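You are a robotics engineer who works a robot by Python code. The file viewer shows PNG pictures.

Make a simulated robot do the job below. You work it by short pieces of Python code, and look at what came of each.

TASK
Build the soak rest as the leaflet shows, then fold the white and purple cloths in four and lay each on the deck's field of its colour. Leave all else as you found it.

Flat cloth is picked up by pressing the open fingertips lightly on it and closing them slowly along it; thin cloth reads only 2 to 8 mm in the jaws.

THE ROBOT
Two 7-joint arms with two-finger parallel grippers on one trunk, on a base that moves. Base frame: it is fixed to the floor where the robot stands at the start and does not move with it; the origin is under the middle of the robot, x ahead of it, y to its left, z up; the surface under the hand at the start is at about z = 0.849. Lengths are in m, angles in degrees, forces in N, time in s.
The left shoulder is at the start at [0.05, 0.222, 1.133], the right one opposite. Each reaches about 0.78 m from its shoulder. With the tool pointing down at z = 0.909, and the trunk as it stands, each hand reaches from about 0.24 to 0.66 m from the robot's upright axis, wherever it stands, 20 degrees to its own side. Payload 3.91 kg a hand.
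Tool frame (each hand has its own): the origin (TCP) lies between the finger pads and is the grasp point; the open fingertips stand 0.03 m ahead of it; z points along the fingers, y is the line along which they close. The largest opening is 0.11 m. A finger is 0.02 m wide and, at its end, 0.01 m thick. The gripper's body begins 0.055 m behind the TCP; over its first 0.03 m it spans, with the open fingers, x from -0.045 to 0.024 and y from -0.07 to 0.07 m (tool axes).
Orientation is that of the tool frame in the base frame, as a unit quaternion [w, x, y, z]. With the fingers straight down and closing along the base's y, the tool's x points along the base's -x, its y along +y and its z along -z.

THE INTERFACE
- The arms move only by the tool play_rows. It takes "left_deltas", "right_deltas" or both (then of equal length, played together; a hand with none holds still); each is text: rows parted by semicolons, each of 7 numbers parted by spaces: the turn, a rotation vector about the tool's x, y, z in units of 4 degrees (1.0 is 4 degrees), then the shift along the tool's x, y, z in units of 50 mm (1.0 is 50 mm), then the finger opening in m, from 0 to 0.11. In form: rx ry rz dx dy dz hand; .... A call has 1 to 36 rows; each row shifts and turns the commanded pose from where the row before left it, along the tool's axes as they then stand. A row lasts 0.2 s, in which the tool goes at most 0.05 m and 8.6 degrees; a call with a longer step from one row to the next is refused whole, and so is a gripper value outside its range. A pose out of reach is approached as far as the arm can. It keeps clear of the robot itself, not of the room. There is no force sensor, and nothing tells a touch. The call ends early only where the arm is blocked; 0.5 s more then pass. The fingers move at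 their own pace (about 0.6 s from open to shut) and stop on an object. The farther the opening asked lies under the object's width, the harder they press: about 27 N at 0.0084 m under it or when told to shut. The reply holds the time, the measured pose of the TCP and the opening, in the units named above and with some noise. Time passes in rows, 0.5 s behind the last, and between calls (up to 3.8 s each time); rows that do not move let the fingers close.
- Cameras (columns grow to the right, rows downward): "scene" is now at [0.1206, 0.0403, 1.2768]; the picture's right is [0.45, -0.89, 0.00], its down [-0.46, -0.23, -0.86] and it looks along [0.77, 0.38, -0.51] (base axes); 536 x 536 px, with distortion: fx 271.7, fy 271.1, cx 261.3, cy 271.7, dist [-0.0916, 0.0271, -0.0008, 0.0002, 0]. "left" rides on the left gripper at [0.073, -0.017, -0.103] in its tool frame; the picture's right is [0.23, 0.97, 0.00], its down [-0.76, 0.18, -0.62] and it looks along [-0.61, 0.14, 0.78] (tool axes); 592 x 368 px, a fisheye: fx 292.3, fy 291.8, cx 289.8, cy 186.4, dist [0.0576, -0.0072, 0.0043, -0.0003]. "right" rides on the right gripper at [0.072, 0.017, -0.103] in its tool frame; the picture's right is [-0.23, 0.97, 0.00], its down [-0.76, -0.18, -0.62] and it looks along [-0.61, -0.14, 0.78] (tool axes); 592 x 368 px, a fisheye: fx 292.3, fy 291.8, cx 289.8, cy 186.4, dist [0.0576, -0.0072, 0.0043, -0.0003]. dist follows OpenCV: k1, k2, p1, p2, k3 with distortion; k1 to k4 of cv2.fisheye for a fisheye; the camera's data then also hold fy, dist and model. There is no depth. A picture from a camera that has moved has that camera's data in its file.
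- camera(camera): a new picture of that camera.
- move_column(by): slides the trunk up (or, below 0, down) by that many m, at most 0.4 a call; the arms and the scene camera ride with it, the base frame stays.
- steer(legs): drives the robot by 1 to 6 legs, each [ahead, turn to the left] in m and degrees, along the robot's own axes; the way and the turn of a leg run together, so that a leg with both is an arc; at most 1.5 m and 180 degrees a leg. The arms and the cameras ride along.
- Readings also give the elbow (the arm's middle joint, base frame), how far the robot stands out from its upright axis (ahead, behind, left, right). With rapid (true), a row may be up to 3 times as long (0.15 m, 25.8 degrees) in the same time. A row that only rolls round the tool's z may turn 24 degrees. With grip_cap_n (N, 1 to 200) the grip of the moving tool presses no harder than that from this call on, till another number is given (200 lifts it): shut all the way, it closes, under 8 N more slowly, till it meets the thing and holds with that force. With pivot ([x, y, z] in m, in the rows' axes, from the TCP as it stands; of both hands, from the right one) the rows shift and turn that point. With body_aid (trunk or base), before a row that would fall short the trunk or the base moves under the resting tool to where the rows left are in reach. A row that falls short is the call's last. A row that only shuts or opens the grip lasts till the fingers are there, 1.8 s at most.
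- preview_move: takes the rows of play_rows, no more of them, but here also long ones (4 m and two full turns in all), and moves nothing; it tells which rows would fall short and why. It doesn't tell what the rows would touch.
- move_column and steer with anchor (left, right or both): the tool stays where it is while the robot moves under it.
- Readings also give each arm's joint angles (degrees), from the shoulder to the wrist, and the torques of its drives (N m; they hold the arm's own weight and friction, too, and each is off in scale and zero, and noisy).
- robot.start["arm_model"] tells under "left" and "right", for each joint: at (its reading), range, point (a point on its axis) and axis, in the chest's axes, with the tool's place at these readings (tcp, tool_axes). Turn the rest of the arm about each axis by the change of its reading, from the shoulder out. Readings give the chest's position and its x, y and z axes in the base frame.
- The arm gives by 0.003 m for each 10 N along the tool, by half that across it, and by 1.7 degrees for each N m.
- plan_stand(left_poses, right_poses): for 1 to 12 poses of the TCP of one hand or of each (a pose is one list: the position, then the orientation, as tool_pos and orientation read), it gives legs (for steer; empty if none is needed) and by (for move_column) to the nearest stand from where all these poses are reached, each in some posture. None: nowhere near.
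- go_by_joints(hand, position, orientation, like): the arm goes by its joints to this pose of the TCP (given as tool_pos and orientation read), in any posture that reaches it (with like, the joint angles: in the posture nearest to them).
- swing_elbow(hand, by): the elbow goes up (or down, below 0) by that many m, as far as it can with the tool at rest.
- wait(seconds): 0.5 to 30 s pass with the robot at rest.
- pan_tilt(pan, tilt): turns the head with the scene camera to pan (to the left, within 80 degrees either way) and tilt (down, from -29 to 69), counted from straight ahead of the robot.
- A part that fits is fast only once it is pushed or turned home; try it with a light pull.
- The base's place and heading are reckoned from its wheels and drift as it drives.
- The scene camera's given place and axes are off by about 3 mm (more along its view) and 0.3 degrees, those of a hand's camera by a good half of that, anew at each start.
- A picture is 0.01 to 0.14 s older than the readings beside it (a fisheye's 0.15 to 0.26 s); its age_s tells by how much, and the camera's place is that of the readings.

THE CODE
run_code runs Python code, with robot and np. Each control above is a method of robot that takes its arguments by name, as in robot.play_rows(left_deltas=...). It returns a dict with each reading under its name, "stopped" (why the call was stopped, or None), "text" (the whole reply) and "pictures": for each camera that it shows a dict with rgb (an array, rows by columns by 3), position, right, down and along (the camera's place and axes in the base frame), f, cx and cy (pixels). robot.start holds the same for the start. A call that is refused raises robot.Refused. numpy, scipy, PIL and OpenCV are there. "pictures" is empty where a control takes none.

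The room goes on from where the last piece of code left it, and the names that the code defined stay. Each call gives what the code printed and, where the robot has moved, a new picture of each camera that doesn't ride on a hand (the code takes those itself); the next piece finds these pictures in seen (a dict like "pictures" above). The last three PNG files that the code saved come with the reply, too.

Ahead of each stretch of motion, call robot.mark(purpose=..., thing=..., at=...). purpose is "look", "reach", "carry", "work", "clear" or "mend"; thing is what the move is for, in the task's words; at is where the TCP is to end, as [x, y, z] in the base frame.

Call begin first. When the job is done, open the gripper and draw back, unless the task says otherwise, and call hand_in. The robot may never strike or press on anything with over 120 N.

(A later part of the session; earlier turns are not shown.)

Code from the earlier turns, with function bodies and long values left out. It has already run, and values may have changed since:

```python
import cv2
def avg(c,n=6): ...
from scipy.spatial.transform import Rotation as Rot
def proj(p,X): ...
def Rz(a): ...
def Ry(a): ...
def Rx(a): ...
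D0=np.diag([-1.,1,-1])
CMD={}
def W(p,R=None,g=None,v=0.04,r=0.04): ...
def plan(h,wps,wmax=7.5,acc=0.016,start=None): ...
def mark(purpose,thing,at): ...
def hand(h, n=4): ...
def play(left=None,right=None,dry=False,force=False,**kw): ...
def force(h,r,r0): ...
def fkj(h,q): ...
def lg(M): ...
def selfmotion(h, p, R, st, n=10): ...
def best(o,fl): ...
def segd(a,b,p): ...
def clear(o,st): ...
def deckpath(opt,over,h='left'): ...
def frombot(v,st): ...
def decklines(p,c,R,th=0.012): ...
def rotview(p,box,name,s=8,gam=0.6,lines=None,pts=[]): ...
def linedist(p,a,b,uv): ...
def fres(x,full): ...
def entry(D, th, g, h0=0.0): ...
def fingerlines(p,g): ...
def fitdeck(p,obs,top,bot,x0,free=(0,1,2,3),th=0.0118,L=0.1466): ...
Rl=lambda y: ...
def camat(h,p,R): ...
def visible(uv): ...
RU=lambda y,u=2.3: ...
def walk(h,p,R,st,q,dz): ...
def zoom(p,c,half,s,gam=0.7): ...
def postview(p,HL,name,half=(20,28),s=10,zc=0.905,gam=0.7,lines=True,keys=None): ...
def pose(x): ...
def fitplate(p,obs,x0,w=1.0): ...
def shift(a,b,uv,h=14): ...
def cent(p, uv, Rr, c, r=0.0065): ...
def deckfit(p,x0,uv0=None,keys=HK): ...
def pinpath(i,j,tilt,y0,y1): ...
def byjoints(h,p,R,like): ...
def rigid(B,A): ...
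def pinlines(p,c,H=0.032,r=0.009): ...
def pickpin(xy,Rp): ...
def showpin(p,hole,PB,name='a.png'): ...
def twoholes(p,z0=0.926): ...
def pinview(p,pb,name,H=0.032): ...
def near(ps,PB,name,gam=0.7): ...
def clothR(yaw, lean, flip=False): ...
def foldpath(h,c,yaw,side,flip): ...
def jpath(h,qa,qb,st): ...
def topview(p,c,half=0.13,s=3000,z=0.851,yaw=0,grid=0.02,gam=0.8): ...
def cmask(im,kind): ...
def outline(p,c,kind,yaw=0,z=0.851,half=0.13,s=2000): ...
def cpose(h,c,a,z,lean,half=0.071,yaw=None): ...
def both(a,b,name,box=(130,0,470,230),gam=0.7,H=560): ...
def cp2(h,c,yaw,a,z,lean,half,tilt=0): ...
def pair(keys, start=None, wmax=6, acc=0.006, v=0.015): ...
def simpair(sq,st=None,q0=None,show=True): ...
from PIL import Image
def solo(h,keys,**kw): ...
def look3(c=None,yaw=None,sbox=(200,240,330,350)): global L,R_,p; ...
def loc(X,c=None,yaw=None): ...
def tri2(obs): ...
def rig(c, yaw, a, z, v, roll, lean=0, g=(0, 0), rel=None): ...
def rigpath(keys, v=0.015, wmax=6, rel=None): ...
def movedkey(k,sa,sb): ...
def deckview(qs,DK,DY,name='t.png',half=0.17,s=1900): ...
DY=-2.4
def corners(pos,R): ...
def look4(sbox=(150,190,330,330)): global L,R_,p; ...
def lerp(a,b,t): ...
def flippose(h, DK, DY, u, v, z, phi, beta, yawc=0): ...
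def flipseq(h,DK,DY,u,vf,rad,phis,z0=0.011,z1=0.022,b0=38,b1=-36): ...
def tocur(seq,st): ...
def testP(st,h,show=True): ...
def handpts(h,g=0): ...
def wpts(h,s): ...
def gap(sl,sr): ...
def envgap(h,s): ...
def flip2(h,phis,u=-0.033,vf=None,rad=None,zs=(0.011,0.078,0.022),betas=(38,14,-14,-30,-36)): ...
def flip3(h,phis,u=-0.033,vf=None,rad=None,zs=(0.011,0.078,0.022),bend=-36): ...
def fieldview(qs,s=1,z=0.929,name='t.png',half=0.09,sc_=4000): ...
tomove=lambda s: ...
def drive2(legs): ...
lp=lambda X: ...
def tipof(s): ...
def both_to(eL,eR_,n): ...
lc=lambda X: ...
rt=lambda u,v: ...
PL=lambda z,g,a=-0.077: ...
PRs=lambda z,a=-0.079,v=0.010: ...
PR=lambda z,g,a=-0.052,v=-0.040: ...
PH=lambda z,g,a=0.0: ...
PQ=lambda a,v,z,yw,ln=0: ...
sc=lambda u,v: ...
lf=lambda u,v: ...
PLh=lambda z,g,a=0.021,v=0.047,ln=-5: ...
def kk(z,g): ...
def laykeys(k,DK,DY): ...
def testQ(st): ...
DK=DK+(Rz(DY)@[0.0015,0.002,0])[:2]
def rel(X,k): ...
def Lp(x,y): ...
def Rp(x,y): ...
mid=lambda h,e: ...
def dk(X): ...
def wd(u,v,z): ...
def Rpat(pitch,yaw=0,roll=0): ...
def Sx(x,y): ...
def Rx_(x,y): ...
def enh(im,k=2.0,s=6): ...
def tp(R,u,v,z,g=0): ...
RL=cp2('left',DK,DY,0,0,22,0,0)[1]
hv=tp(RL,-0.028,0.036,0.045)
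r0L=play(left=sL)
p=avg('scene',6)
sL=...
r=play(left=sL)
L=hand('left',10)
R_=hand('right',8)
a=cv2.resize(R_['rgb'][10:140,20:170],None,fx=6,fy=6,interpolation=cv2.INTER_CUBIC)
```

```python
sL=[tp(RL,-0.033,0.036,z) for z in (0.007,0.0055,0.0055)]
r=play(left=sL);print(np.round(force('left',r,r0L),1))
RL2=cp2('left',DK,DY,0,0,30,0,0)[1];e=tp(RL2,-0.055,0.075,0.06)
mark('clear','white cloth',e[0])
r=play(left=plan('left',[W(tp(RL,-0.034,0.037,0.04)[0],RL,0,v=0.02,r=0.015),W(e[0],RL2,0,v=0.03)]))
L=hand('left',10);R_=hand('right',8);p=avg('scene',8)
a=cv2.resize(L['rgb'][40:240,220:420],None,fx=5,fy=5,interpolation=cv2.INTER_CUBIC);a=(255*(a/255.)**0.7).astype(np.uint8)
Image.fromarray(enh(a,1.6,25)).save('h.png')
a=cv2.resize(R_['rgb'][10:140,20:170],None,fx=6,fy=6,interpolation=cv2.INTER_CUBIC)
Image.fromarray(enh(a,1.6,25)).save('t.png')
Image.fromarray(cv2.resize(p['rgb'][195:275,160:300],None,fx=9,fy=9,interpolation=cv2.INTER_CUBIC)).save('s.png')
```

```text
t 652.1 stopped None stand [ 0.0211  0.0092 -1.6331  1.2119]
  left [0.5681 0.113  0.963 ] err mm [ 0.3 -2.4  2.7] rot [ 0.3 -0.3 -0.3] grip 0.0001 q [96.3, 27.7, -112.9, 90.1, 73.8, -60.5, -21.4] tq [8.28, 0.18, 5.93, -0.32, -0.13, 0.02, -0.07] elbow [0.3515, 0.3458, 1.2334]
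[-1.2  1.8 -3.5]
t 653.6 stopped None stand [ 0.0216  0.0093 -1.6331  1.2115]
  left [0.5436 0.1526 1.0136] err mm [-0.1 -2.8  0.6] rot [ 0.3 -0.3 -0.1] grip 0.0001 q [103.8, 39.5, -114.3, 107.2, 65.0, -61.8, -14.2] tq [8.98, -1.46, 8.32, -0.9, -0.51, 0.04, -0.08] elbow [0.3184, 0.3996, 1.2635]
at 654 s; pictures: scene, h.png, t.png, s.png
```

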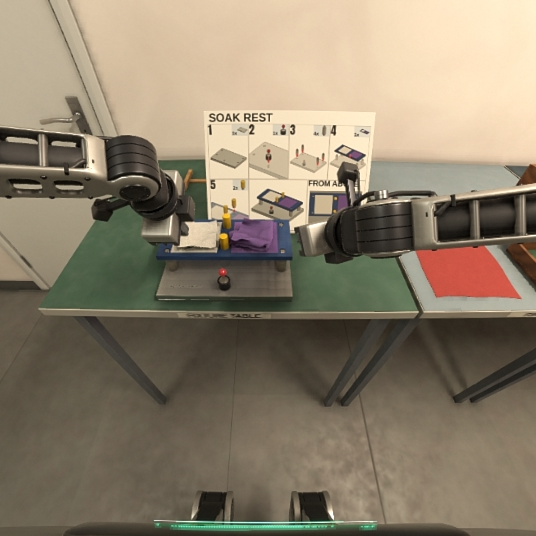

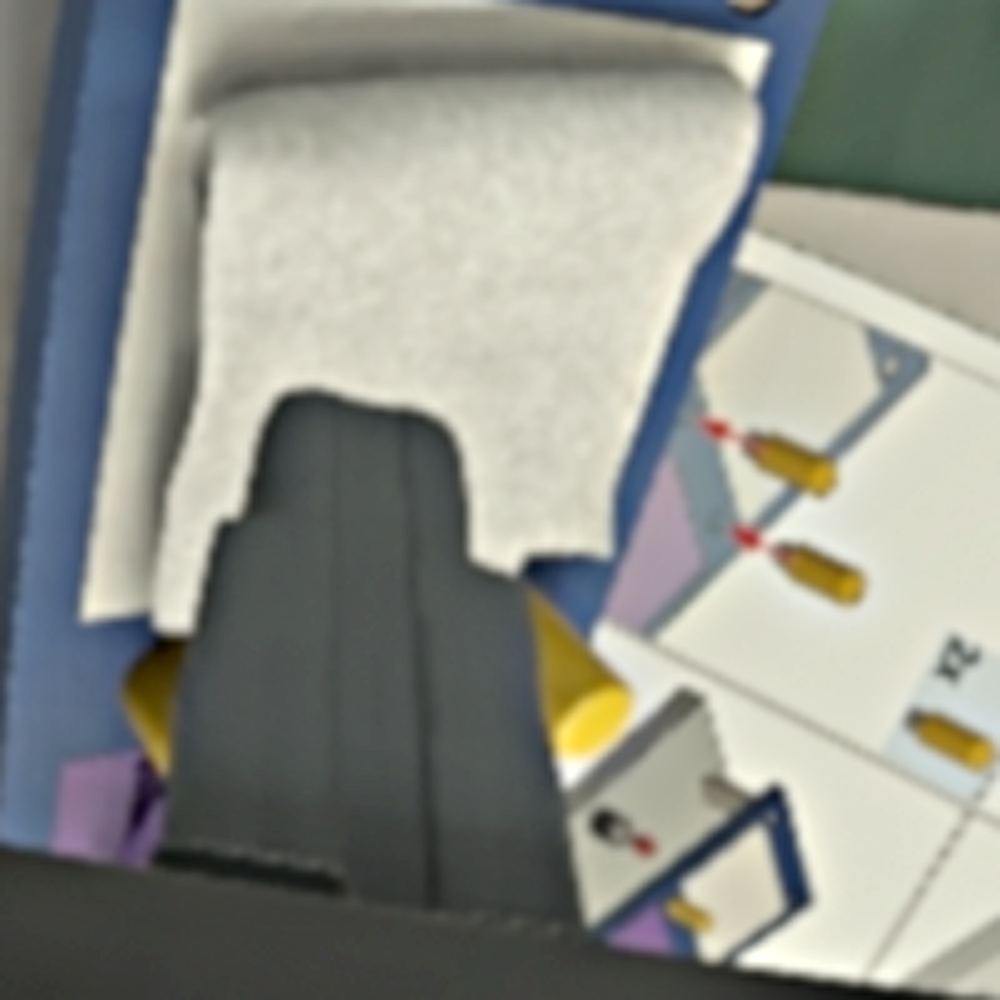

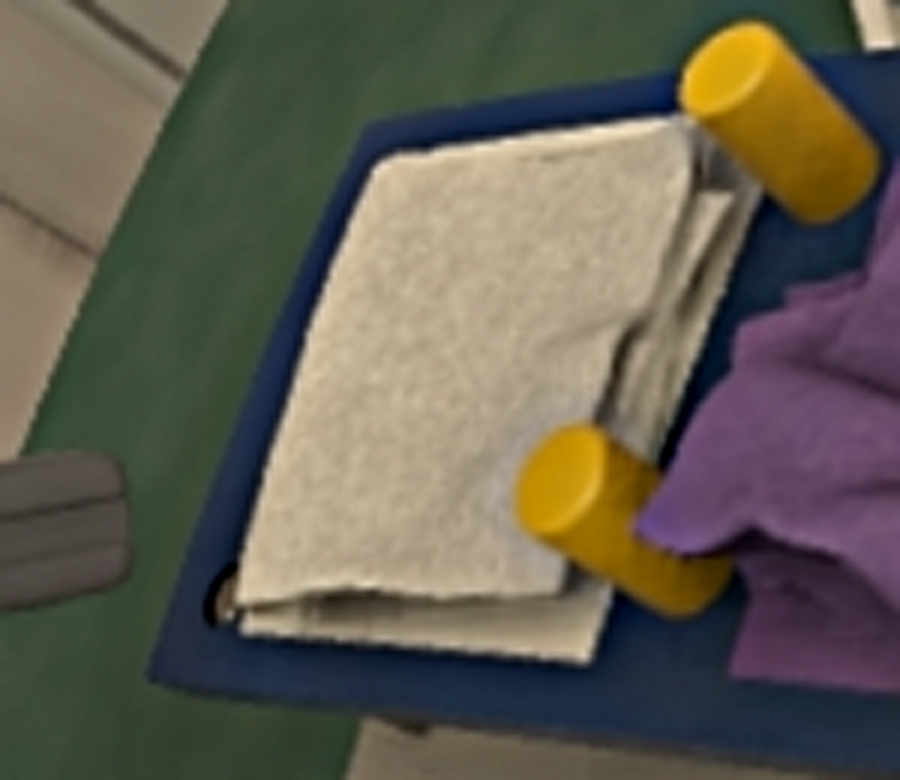

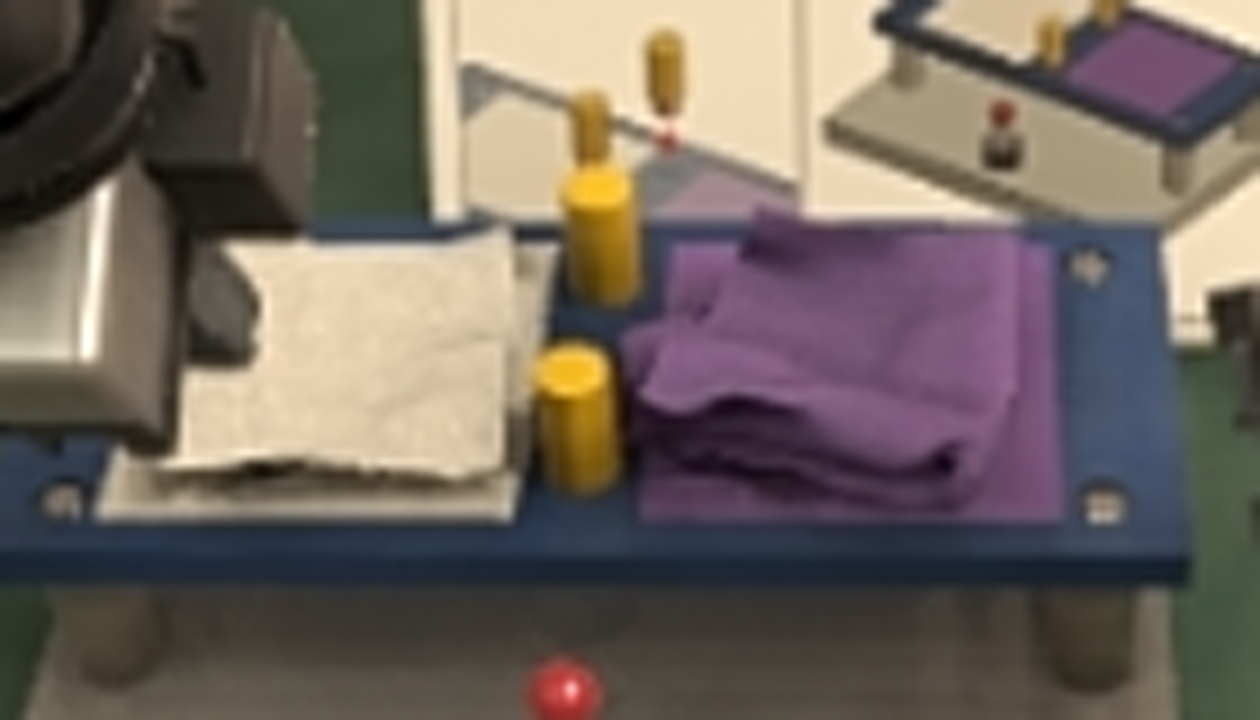

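```python
RL3=Rz(DY)@Rx(-18)@Ry(-24)@Rz(-90)@D0
e=tp(RL3,-0.035,0.085,0.062,0.07)
print(RL3[:,2],envgap('left',e),dk(e[0]+RL3@[0.073,-0.017,-0.103]))
mark('clear','white cloth',e[0])
r=play(left=plan('left',[W(e[0],RL3,0.07,v=0.02)])+[e])
L=hand('left',16)
a=cv2.resize(L['rgb'][90:220,210:390],None,fx=7,fy=7,interpolation=cv2.INTER_CUBIC);a=(255*(a/255.)**0.65).astype(np.uint8)
Image.fromarray(enh(a,1.8,25)).save('h.png')
```

```text
[ 0.3946 -0.2991 -0.8688] {'deck': 0.043, 'pin': 0.071, 'sty': 0.076, 'plate': 0.098} [-0.1046  0.1898  0.1484]
t 654.7 stopped None stand [ 0.0216  0.0094 -1.6331  1.2115]
  left [0.567  0.1705 1.0149] err mm [-0.2 -2.4 -0.2] rot [ 0.6 -0.4 -0.2] grip 0.0696 q [98.7, 47.3, -107.9, 97.5, 85.2, -49.3, -34.2] tq [9.19, -0.65, 9.21, -0.6, -0.09, 0.26, -0.03] elbow [0.2968, 0.4282, 1.2401]
at 655 s; pictures: scene, h.png
```

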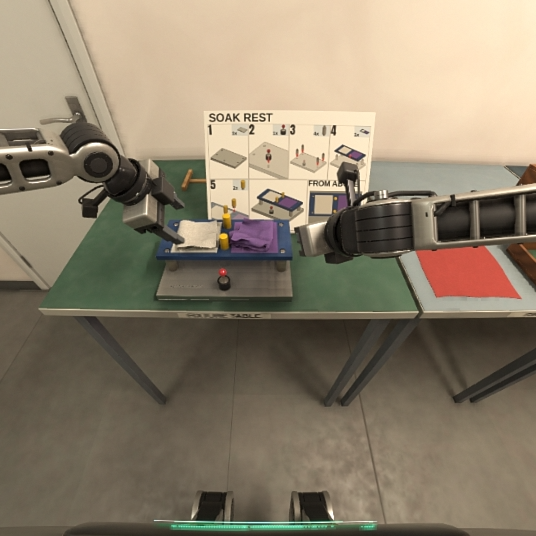

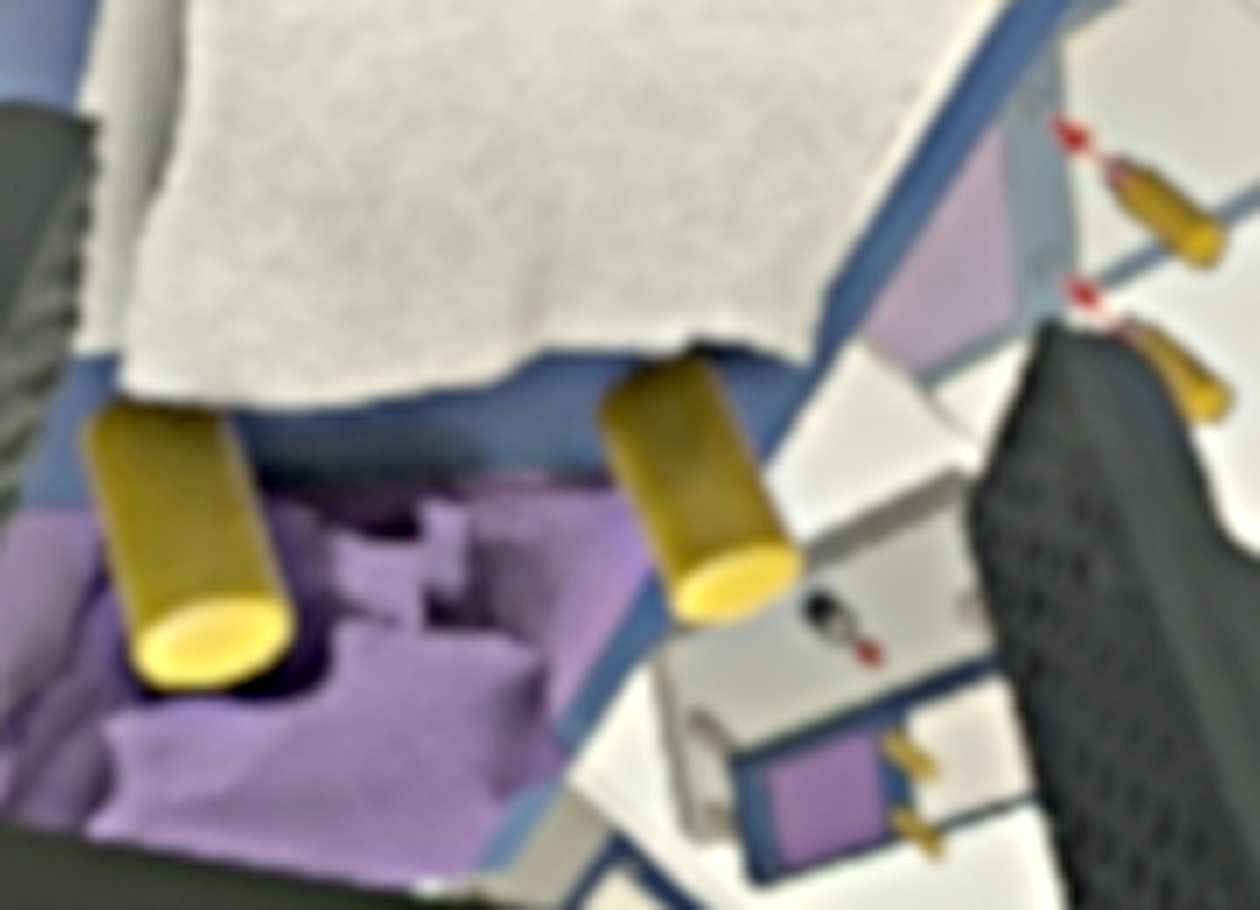

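```python
R_=hand('right',16)
def Lq(x,y): return (L,210+x/7-0.43,90+y/7-0.43)
def Rq(x,y): return (R_,105+x/7-0.43,5+y/7-0.43)
for n,a,b in (('pin far',(735,582),(256,95)),('pin near',(213,643),(57,575)),('field NL',(18,512),(252,808)),('C',(420,500),(322,358)),('D',(465,510),(322,358)),('B',(420,540),(325,378)),('A',(335,540),(268,405)),('L4 edge',(335,630),(382,425)),('L4 edge2',(490,630),(487,200)),('held',(105,725),(143,635)),('L4 corner',(545,660),(472,127))):
    X,e=tri2([Lq(*a),Rq(*b)]);print(n,dk(X),e)
ims=[]
for q in (L,R_,p):
    c=DK+(Rz(DY)@[0.005,-0.035,0])[:2];im=topview(q,c,0.06,5000,0.933,DY,0.01,0.6);ims.append(enh(im,1.7,25))
Image.fromarray(np.hstack(ims)).save('t.png')
```

```text
pin far [ 0.0354 -0.0006  0.0334] [array([2.2, 1.2]), array([0.5, 2.5])]
pin near [-0.0344 -0.0013  0.0341] [array([2.4, 0.7]), array([0.1, 2.3])]
field NL [-0.0506 -0.0151  0.0033] [array([0.9, 0.1]), array([-0.1,  0.9])]
C [ 0.0044 -0.0106  0.0116] [array([5.4, 2.2]), array([0.3, 5.8])]
D [ 0.0072 -0.0098  0.0126] [array([2.4, 0.9]), array([0.2, 2.5])]
B [ 0.0023 -0.0139  0.0144] [array([3.1, 1.2]), array([0.2, 3.3])]
A [-0.0075 -0.0109  0.0173] [array([7.1, 2.6]), array([0.3, 7.5])]
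L4 edge [-0.0064 -0.0292  0.0173] [array([3. , 1.1]), array([0.1, 3.4])]
L4 edge2 [ 0.0215 -0.0351  0.0185] [array([6. , 2.8]), array([0.6, 7.4])]
held [-0.0427 -0.0193  0.0334] [array([3.8, 0.9]), array([-0.1,  4.1])]
L4 corner [ 0.0278 -0.0344  0.0251] [array([6.1, 3.1]), array([0.8, 7.7])]
at 655 s; pictures: t.png
```

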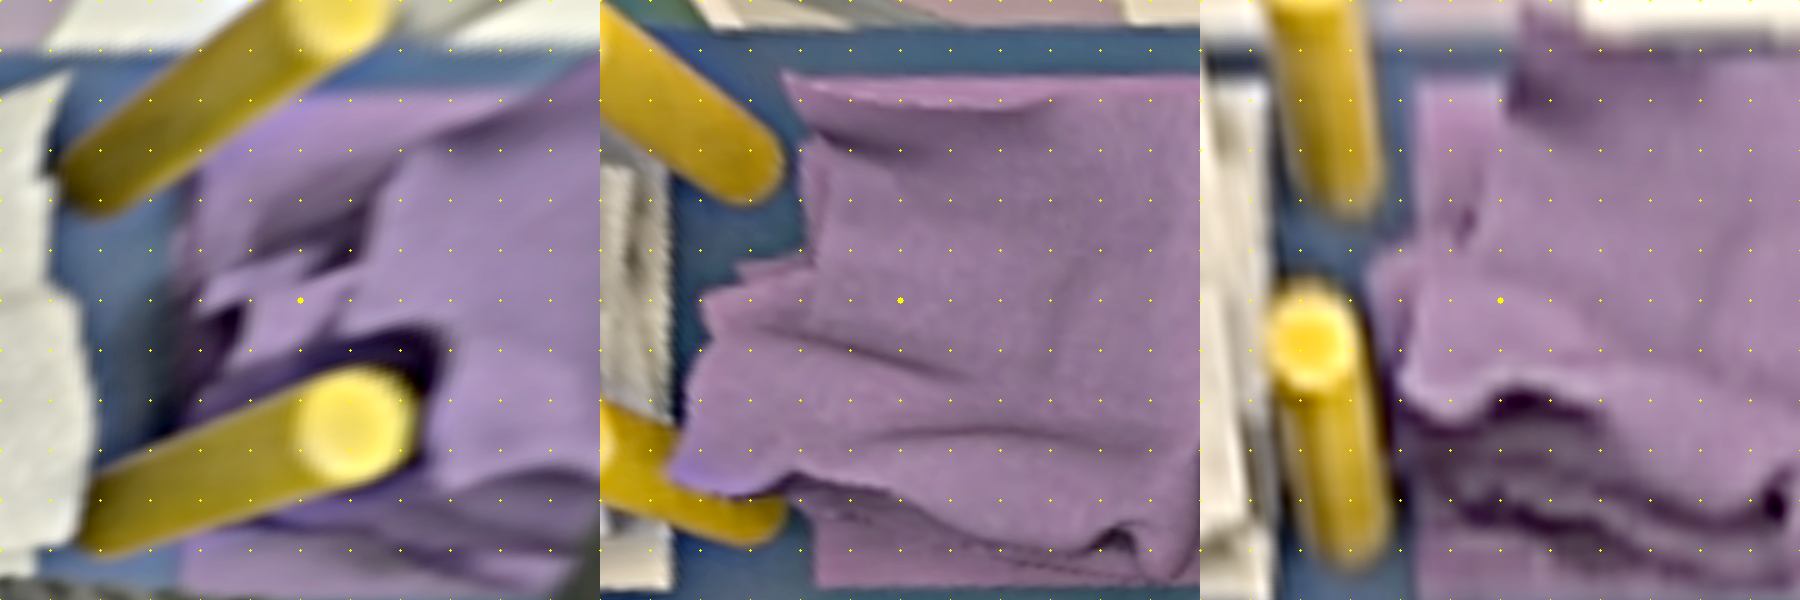

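```python
RV=cp2('right',DK,DY,0,0,-0.5,0,0)[1]
VS=-0.0255
def sp(uf,g,z,v=VS,R=RV): return tp(R,uf+g/2,v,z,g)   # uf: inner face of the near finger
hv=sp(-0.029,0.016,0.05)
sR=plan('right',[W(hv[0]+[-0.01,-0.05,0.025],None,0.016,v=0.035,r=0.03),W(hv[0],RV,0.016,v=0.025)])
Rmid=CMD['right'][1]@Rot.from_rotvec(0.7*lg(CMD['right'][1].T@RV)).as_matrix()
sR=plan('right',[W(hv[0]+[-0.012,-0.045,0.02],Rmid,0.016,v=0.035,r=0.03),W(hv[0],RV,0.016,v=0.025)],wmax=8)
cl=CMD['left']+(0.07,)
print(len(sR),min(gap(cl,s) for s in sR),gap(cl,sp(-0.029,0.016,0.005)),gap(cl,sp(-0.029,0.066,0.005)),{k:min(envgap('right',s)[k] for s in sR+[sp(-0.029,0.016,0.005),sp(-0.029,0.06,0.005)]) for k in ('deck','pin','sty','plate')})
simpair({'right':sR,'left':[cl]*len(sR)});play(right=sR,dry=True)
```

```text
17 0.049 0.05 0.056 {'deck': 0.005, 'pin': 0.005, 'sty': 0.047, 'plate': 0.062}
   right 17 err 0.0272 marg 1 min [  88  -22 -112    8   36  -90  -96] max [ 96  39 -85 117  84 -55 -52] wrist r 0.39
   left 17 err 0.0 marg 39 min [  99   48 -108   98   86  -49  -35] max [  99   48 -108   98   86  -49  -35] wrist r 0.52
   forearm gap 0.199
17 rows; every row is in reach
at 655 s; pictures: scene
```

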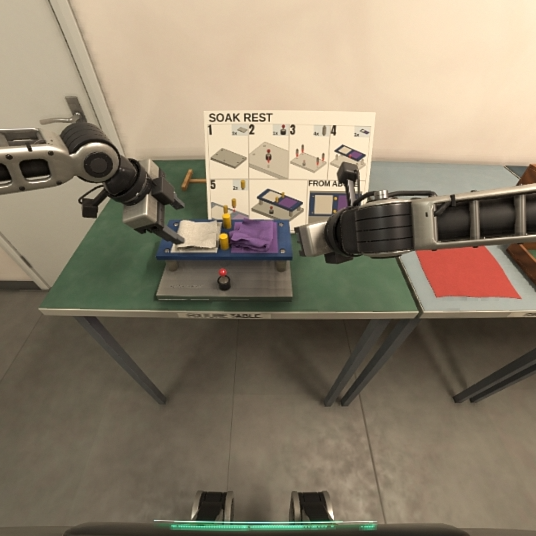

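```python
mark('reach','purple cloth',hv[0])
r=drive2([[0.07,0]])
Rmid=CMD['right'][1]@Rot.from_rotvec(0.6*lg(CMD['right'][1].T@RV)).as_matrix()
sR=plan('right',[W(hv[0]+[0.005,-0.05,0.02],Rmid,0.016,v=0.035,r=0.03),W(hv[0],RV,0.016,v=0.025)],wmax=8)
# the left hand draws back to the place from where its camera saw the edge
eL=tp(RL3,-0.035,0.092,0.066,0.07);sL=plan('left',[W(eL[0],RL3,0.07,v=0.02)]);sL+=[sL[-1]]*(len(sR)-len(sL))
print(len(sR),min(gap(a,b) for a,b in zip(sL,sR)),{k:min(envgap('right',s)[k] for s in sR) for k in ('deck','pin','sty','plate')})
simpair({'right':sR+[sp(-0.029,0.016,0.005),sp(-0.029,0.066,0.005)],'left':sL});t=play(left=sL,right=sR,dry=True)
```

```text
t 656.2 stopped None stand [ 0.0908  0.0078 -1.7076  1.2127]
  left [0.6377 0.168  1.015 ] err mm [0. 0. 0.] rot [0. 0. 0.] grip 0.0696 q [98.5, 47.4, -107.8, 97.4, 85.5, -49.0, -34.4] tq [9.38, -0.93, 8.89, -0.27, -0.24, 0.35, 0.0] elbow [0.3682, 0.431, 1.2382]
  right [ 0.5863 -0.0969  1.0063] err mm [0. 0. 0.] rot [0. 0. 0.] grip 0.0148 q [95.3, 40.7, -112.6, 118.2, 32.9, -53.1, -96.9] tq [9.38, -0.49, 4.17, 0.08, -0.42, 0.09, 0.03] elbow [0.3674, -0.4036, 1.2273]
17 0.056 {'deck': 0.05, 'pin': 0.021, 'sty': 0.071, 'plate': 0.107}
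   right 19 err 0.0 marg 15 min [  80   -8 -112   46   35  -93  -96] max [ 96  39 -84 117  83 -55 -27] wrist r 0.38
   left 17 err 0.0 marg 28 min [  99   50 -110  101   78  -51  -33] max [ 102   58 -108  116   85  -49  -25] wrist r 0.46
   forearm gap 0.204
17 rows; every row is in reach
at 656 s; pictures: scene
```

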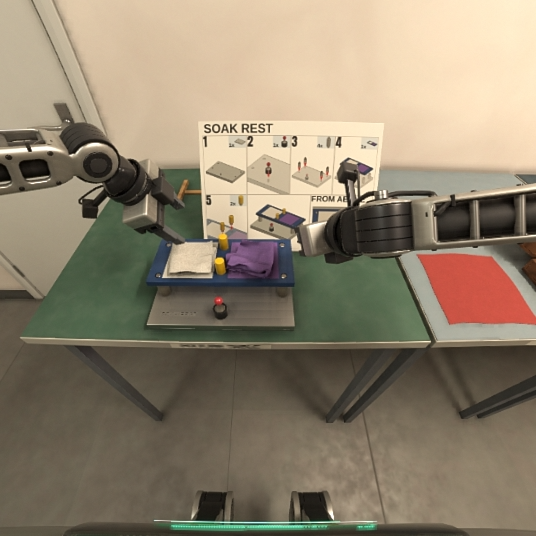

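```python
L=hand('left',16);R_=hand('right',16);p=avg('scene',12)
def zoom(q,X,w,h,name,k=7,gam=0.65,e=1.7):
    c=proj(q,X);x0=int(max(0,c[0]-w/2));y0=int(max(0,c[1]-h/2))
    a=cv2.resize(q['rgb'][y0:y0+h,x0:x0+w],None,fx=k,fy=k,interpolation=cv2.INTER_CUBIC);a=(255*(a/255.)**gam).astype(np.uint8)
    Image.fromarray(enh(a,e,25)).save(name);return (x0,y0,k)
print(zoom(L,wd(0,-0.03,0.01),170,120,'h.png'),zoom(R_,wd(0,-0.055,0.01),190,170,'t.png',k=6),zoom(p,wd(0,-0.055,0.01),80,60,'s.png',k=14))
```

```text
(106, 120, 7) (71, 59, 6) (207, 225, 14)
at 656 s; pictures: h.png, t.png, s.png
```

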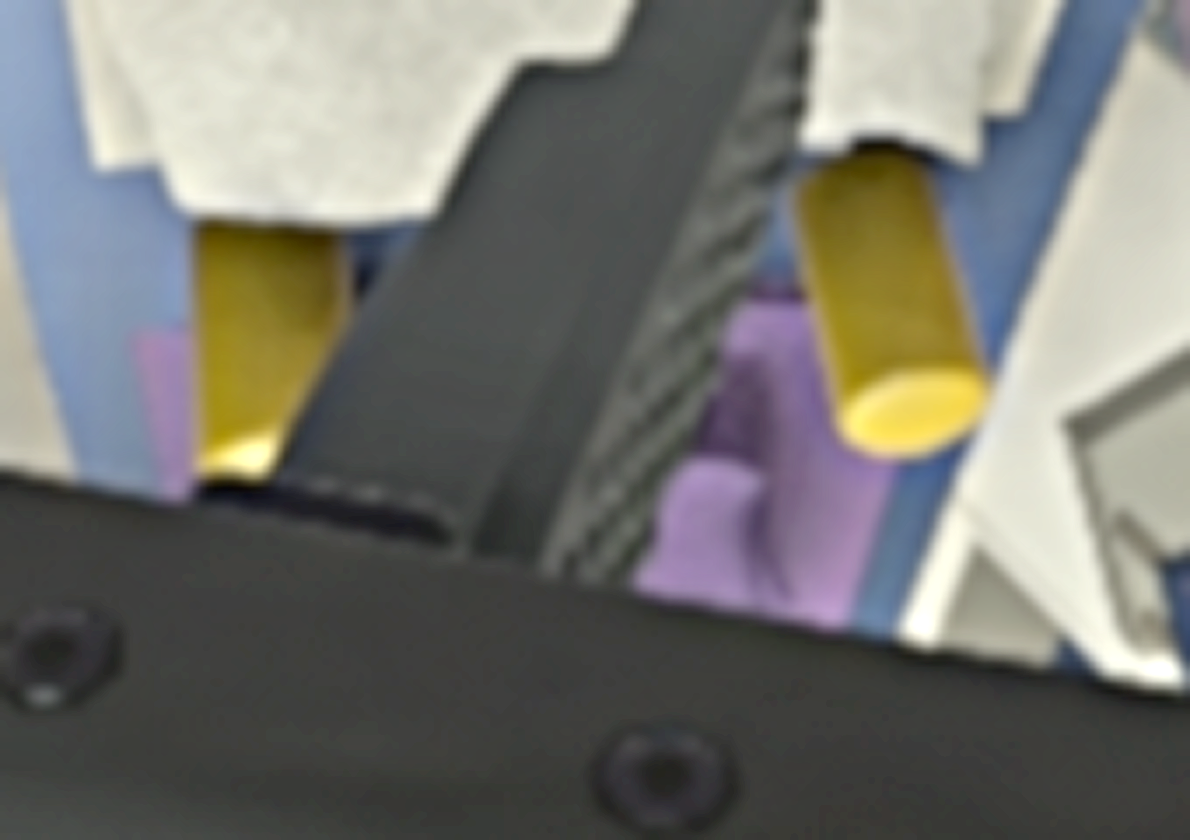

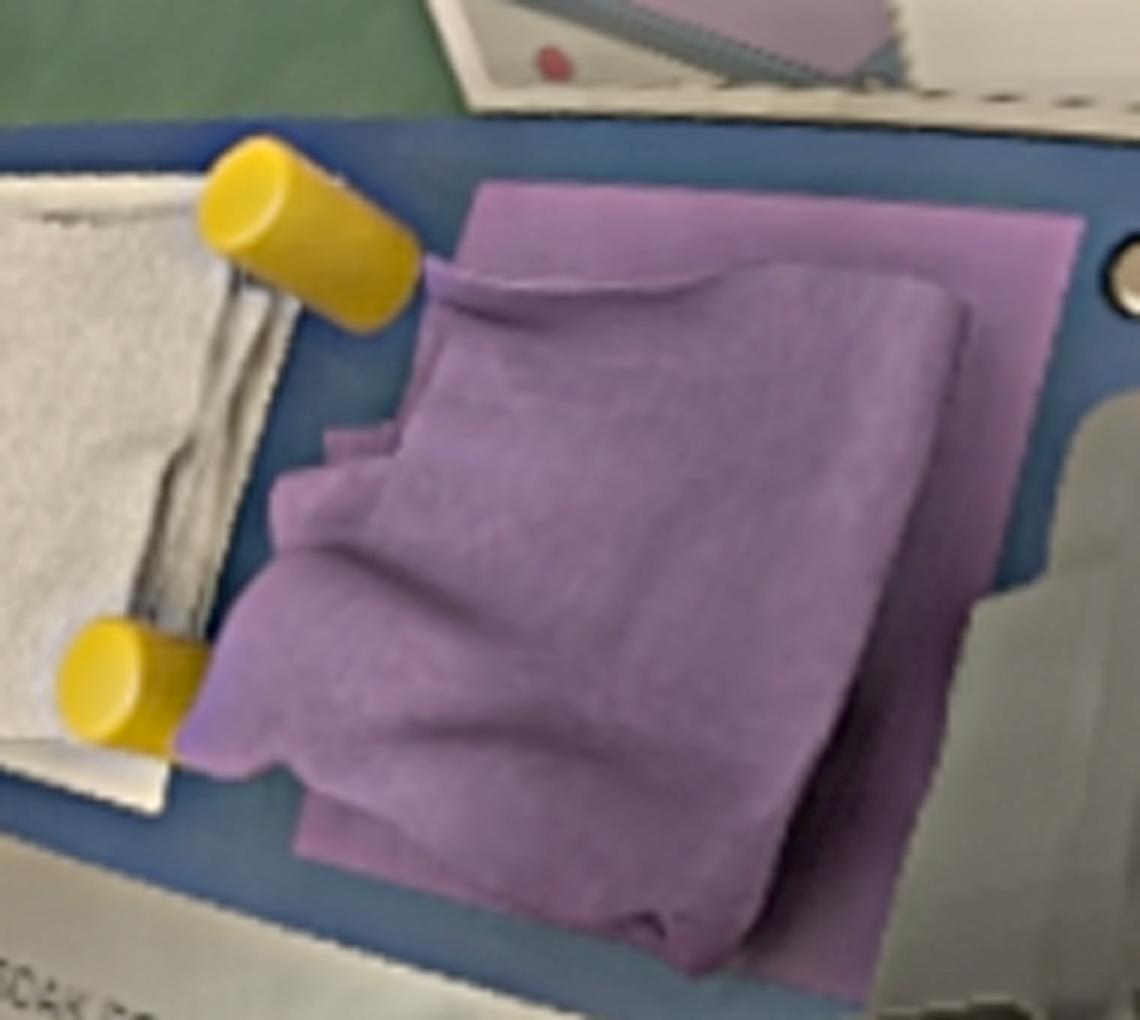

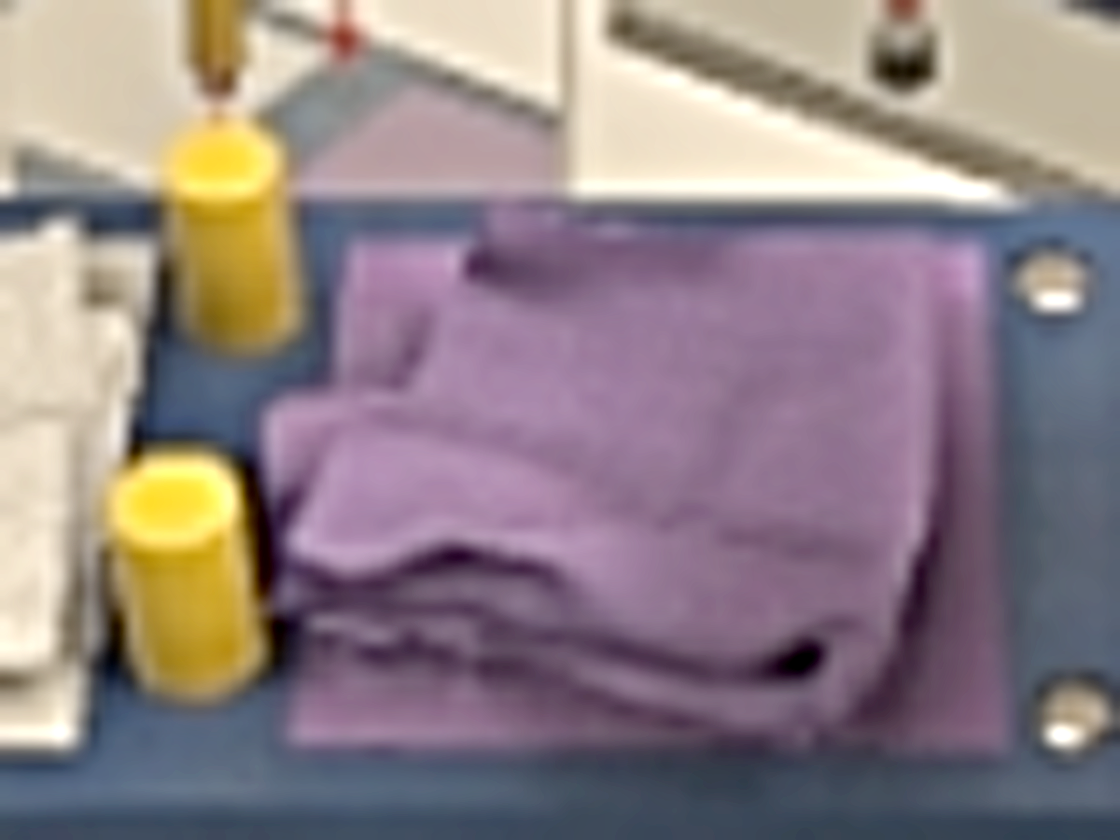

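```python
r0=play(left=sL,right=sR)
L=hand('left',12);R_=hand('right',12);p=avg('scene',6)
print(zoom(L,wd(0,-0.03,0.015),190,130,'h.png',k=6),zoom(R_,wd(0,-0.04,0.01),220,170,'s.png',k=5))
deckview([L,R_],DK,DY,s=2600,half=0.16)
```

```text
t 660.0 stopped None stand [ 0.0916  0.0096 -1.7076  1.212 ]
  left [0.5679 0.1769 1.0176] err mm [ 0.4 -3.  -1.5] rot [ 0.2 -0.3 -0.3] grip 0.0696 q [100.3, 57.4, -108.3, 115.4, 77.3, -51.7, -24.3] tq [7.64, -1.15, 8.51, 0.05, -0.26, 0.34, -0.04] elbow [0.3295, 0.4642, 1.2336]
  right [0.5901 0.0507 1.0071] err mm [ 1.4 -2.3  0.1] rot [ 0.5 -0.2 -1.2] grip 0.0148 q [83.9, -2.5, -82.7, 59.9, 81.6, -93.2, -26.4] tq [11.55, -0.73, 3.42, 0.84, -0.04, -0.11, 0.06] elbow [0.4296, -0.1896, 1.1823]
(167, 113, 6) (140, 7, 5)
at 660 s; pictures: scene, h.png, s.png, t.png
```

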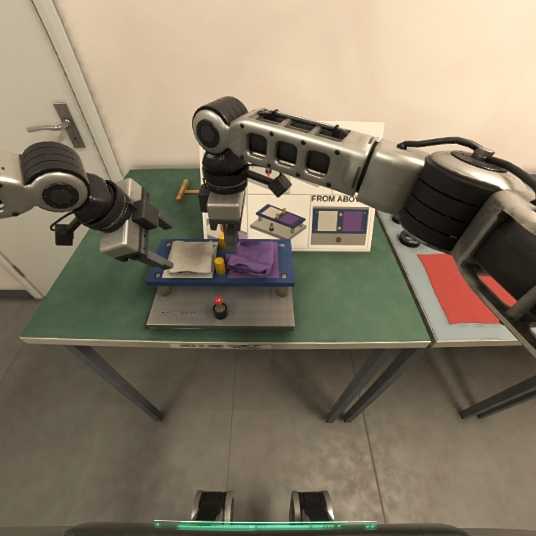

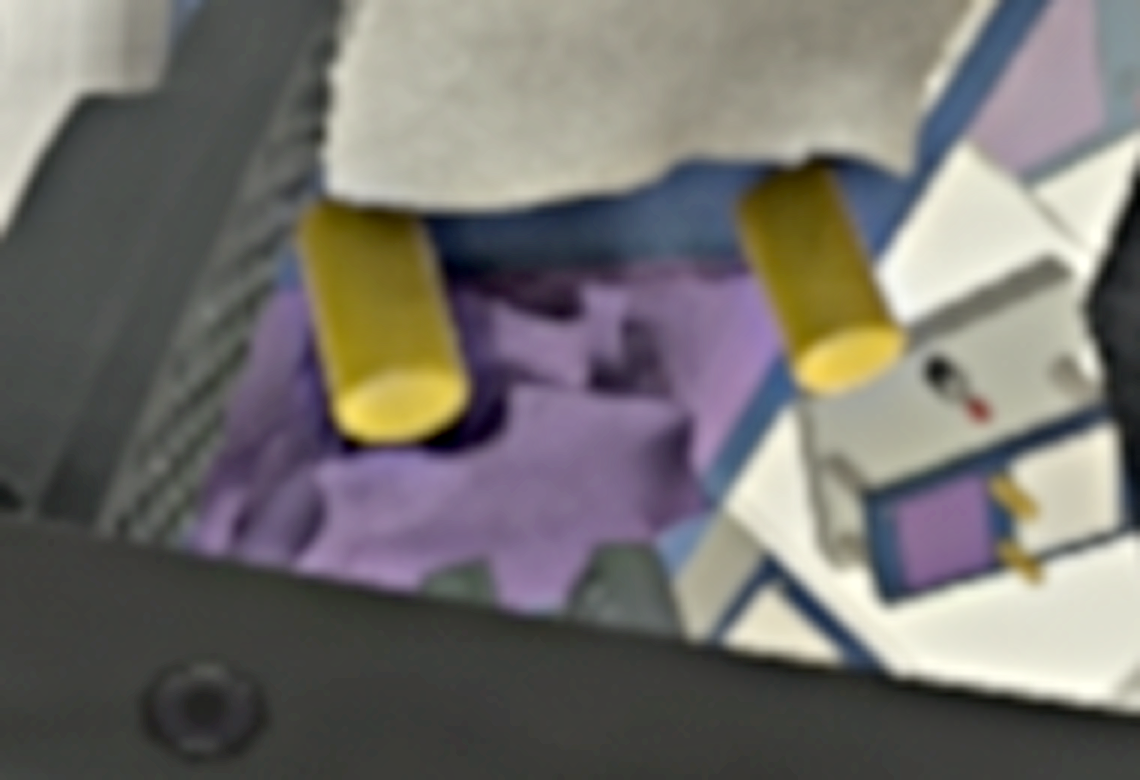

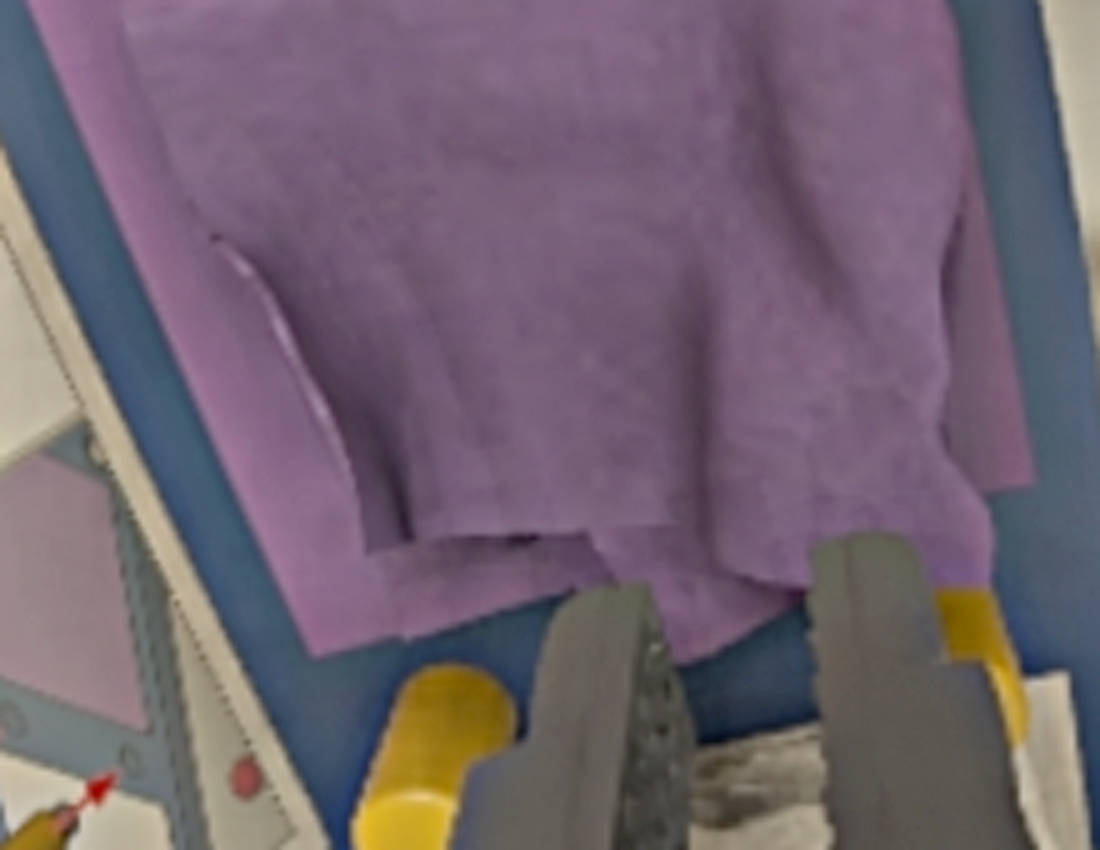

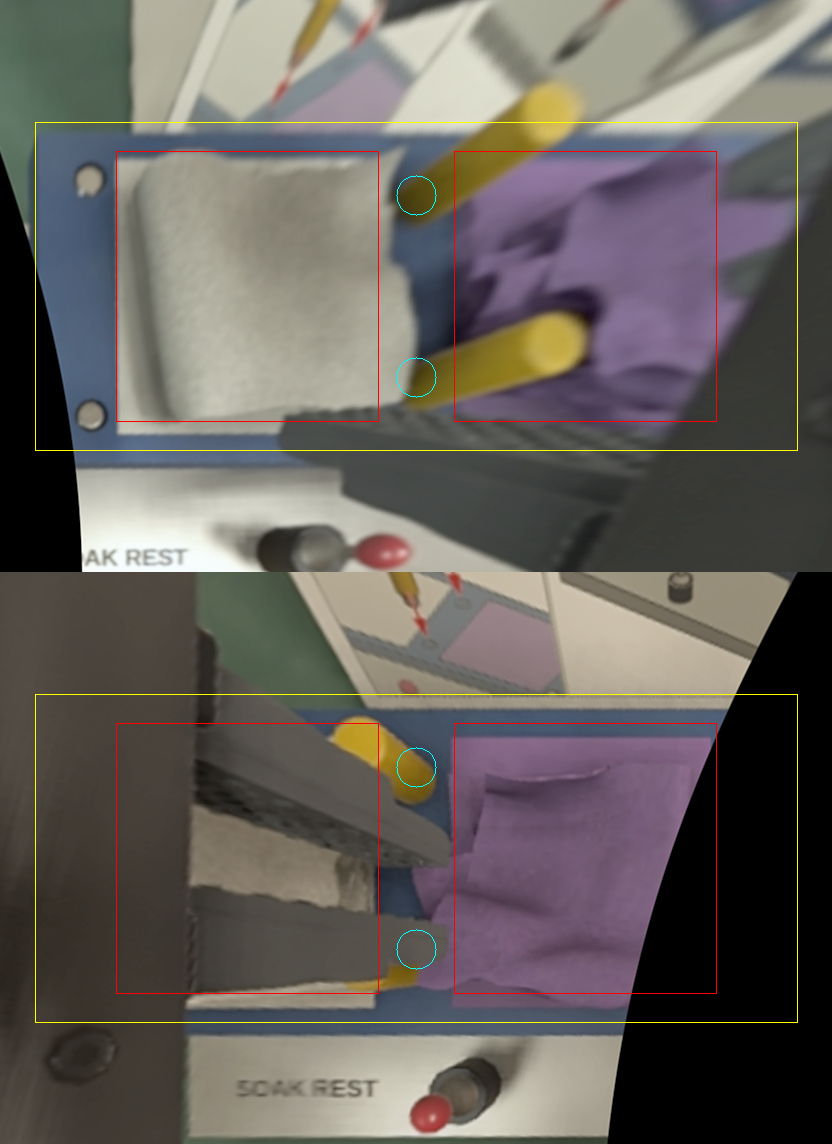

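```python
DK=DK+(Rz(DY)@[-0.005,0.0005,0])[:2];VS=-0.0265
UFs=-0.026
sR=[sp(UFs,0.016,z,VS) for z in (0.045,0.036,0.026,0.017,0.011,0.008,0.0062)]
mark('work','purple cloth',sR[-1][0])
r=play(right=sR);print(np.round(force('right',r,r0),1))
L=hand('left',12);R_=hand('right',12)
print(zoom(L,wd(0,-0.03,0.015),190,130,'h.png',k=6),zoom(R_,wd(0,-0.04,0.01),240,180,'s.png',k=4.5))
```

```text
t 661.7 stopped None stand [ 0.0909  0.0092 -1.7133  1.2136]
  right [0.5881 0.0525 0.9644] err mm [ 1.4 -0.   1.2] rot [ 0.5 -0.2 -1. ] grip 0.0148 q [80.2, -3.0, -85.9, 58.7, 79.8, -88.5, -27.0] tq [10.96, -1.02, 3.25, 1.2, -0.09, 0.13, 0.07] elbow [0.4267, -0.186, 1.1632]
[-0.   0.9 -1.3]
(163, 113, 6) (127, 34, 4.5)
at 662 s; pictures: scene, h.png, s.png
```

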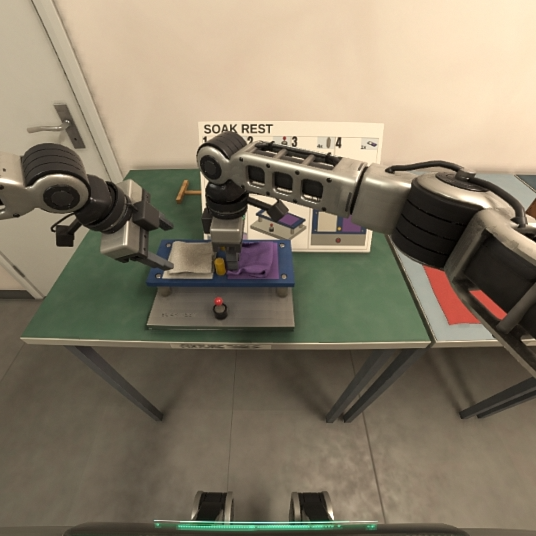

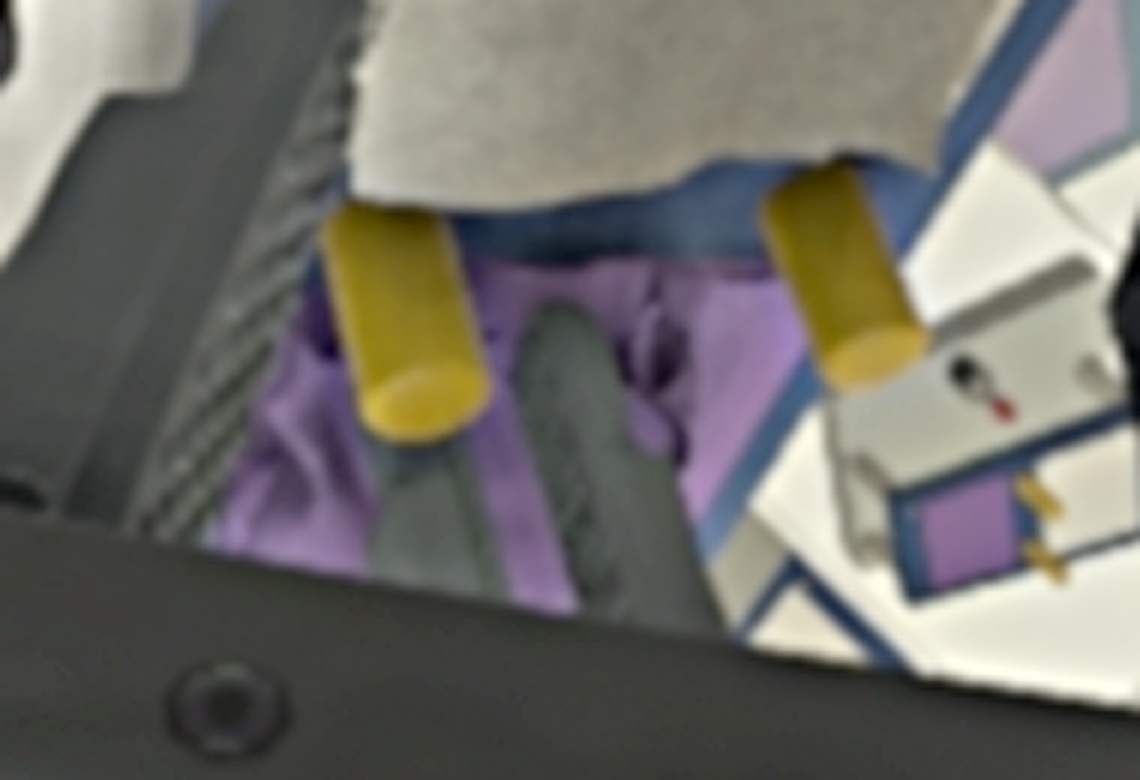

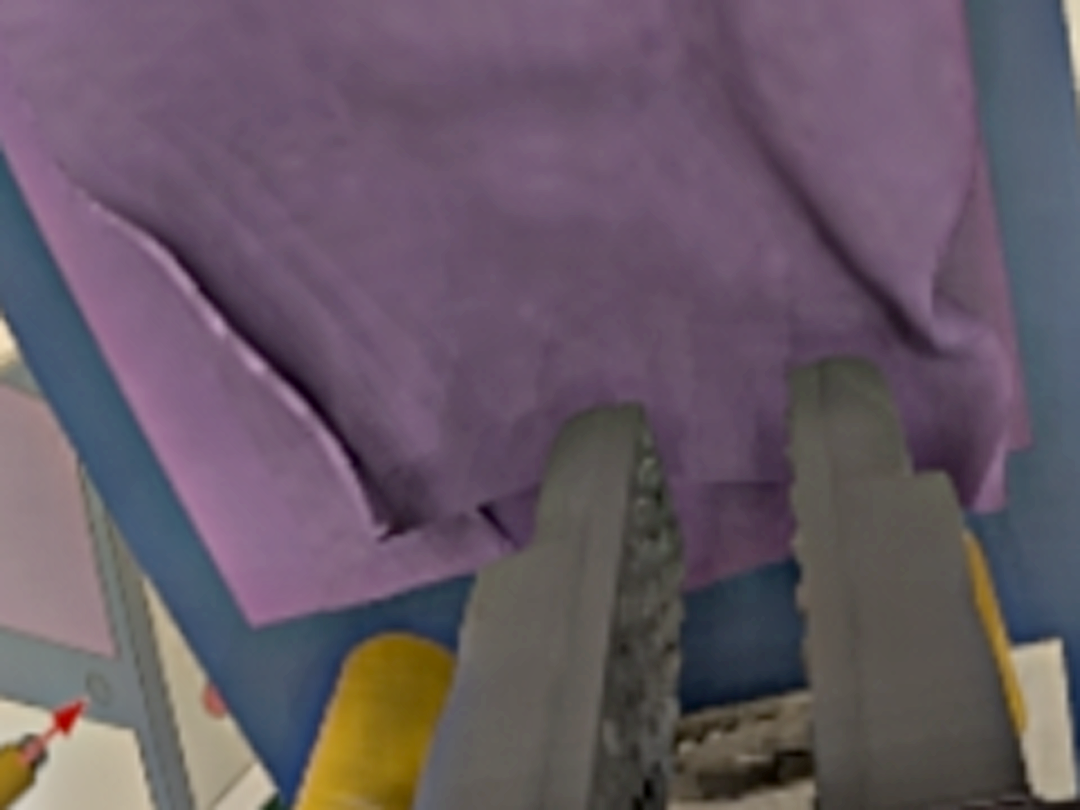

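```python
sR=[sp(UFs,0.016,0.0055,VS)]+[sp(UFs-0.002*t,0.016+0.048*t,0.0055,VS-0.0005) for t in np.linspace(0,1,10)[1:]]
print(min(envgap('right',s)['pin'] for s in sR))
r=play(right=sR);print(np.round(force('right',r,r0),1))
L=hand('left',12);R_=hand('right',12)
print(zoom(L,wd(0,-0.03,0.015),190,130,'h.png',k=6),zoom(R_,wd(0,-0.04,0.01),260,200,'s.png',k=4.5))
```

```text
0.006
t 664.2 stopped None stand [ 0.0907  0.0091 -1.7076  1.2135]
  right [0.6109 0.0482 0.9647] err mm [ 2.3 -2.9  2.2] rot [ 0.6 -0.  -1. ] grip 0.0645 q [80.5, -5.7, -85.3, 50.1, 79.9, -88.0, -32.7] tq [11.54, -2.15, 3.0, 0.48, -0.13, 0.1, 0.0] elbow [0.4266, -0.173, 1.1649]
[ 1.6  2.6 -1.4]
(163, 113, 6) (161, 15, 4.5)
at 664 s; pictures: scene, h.png, s.png
```

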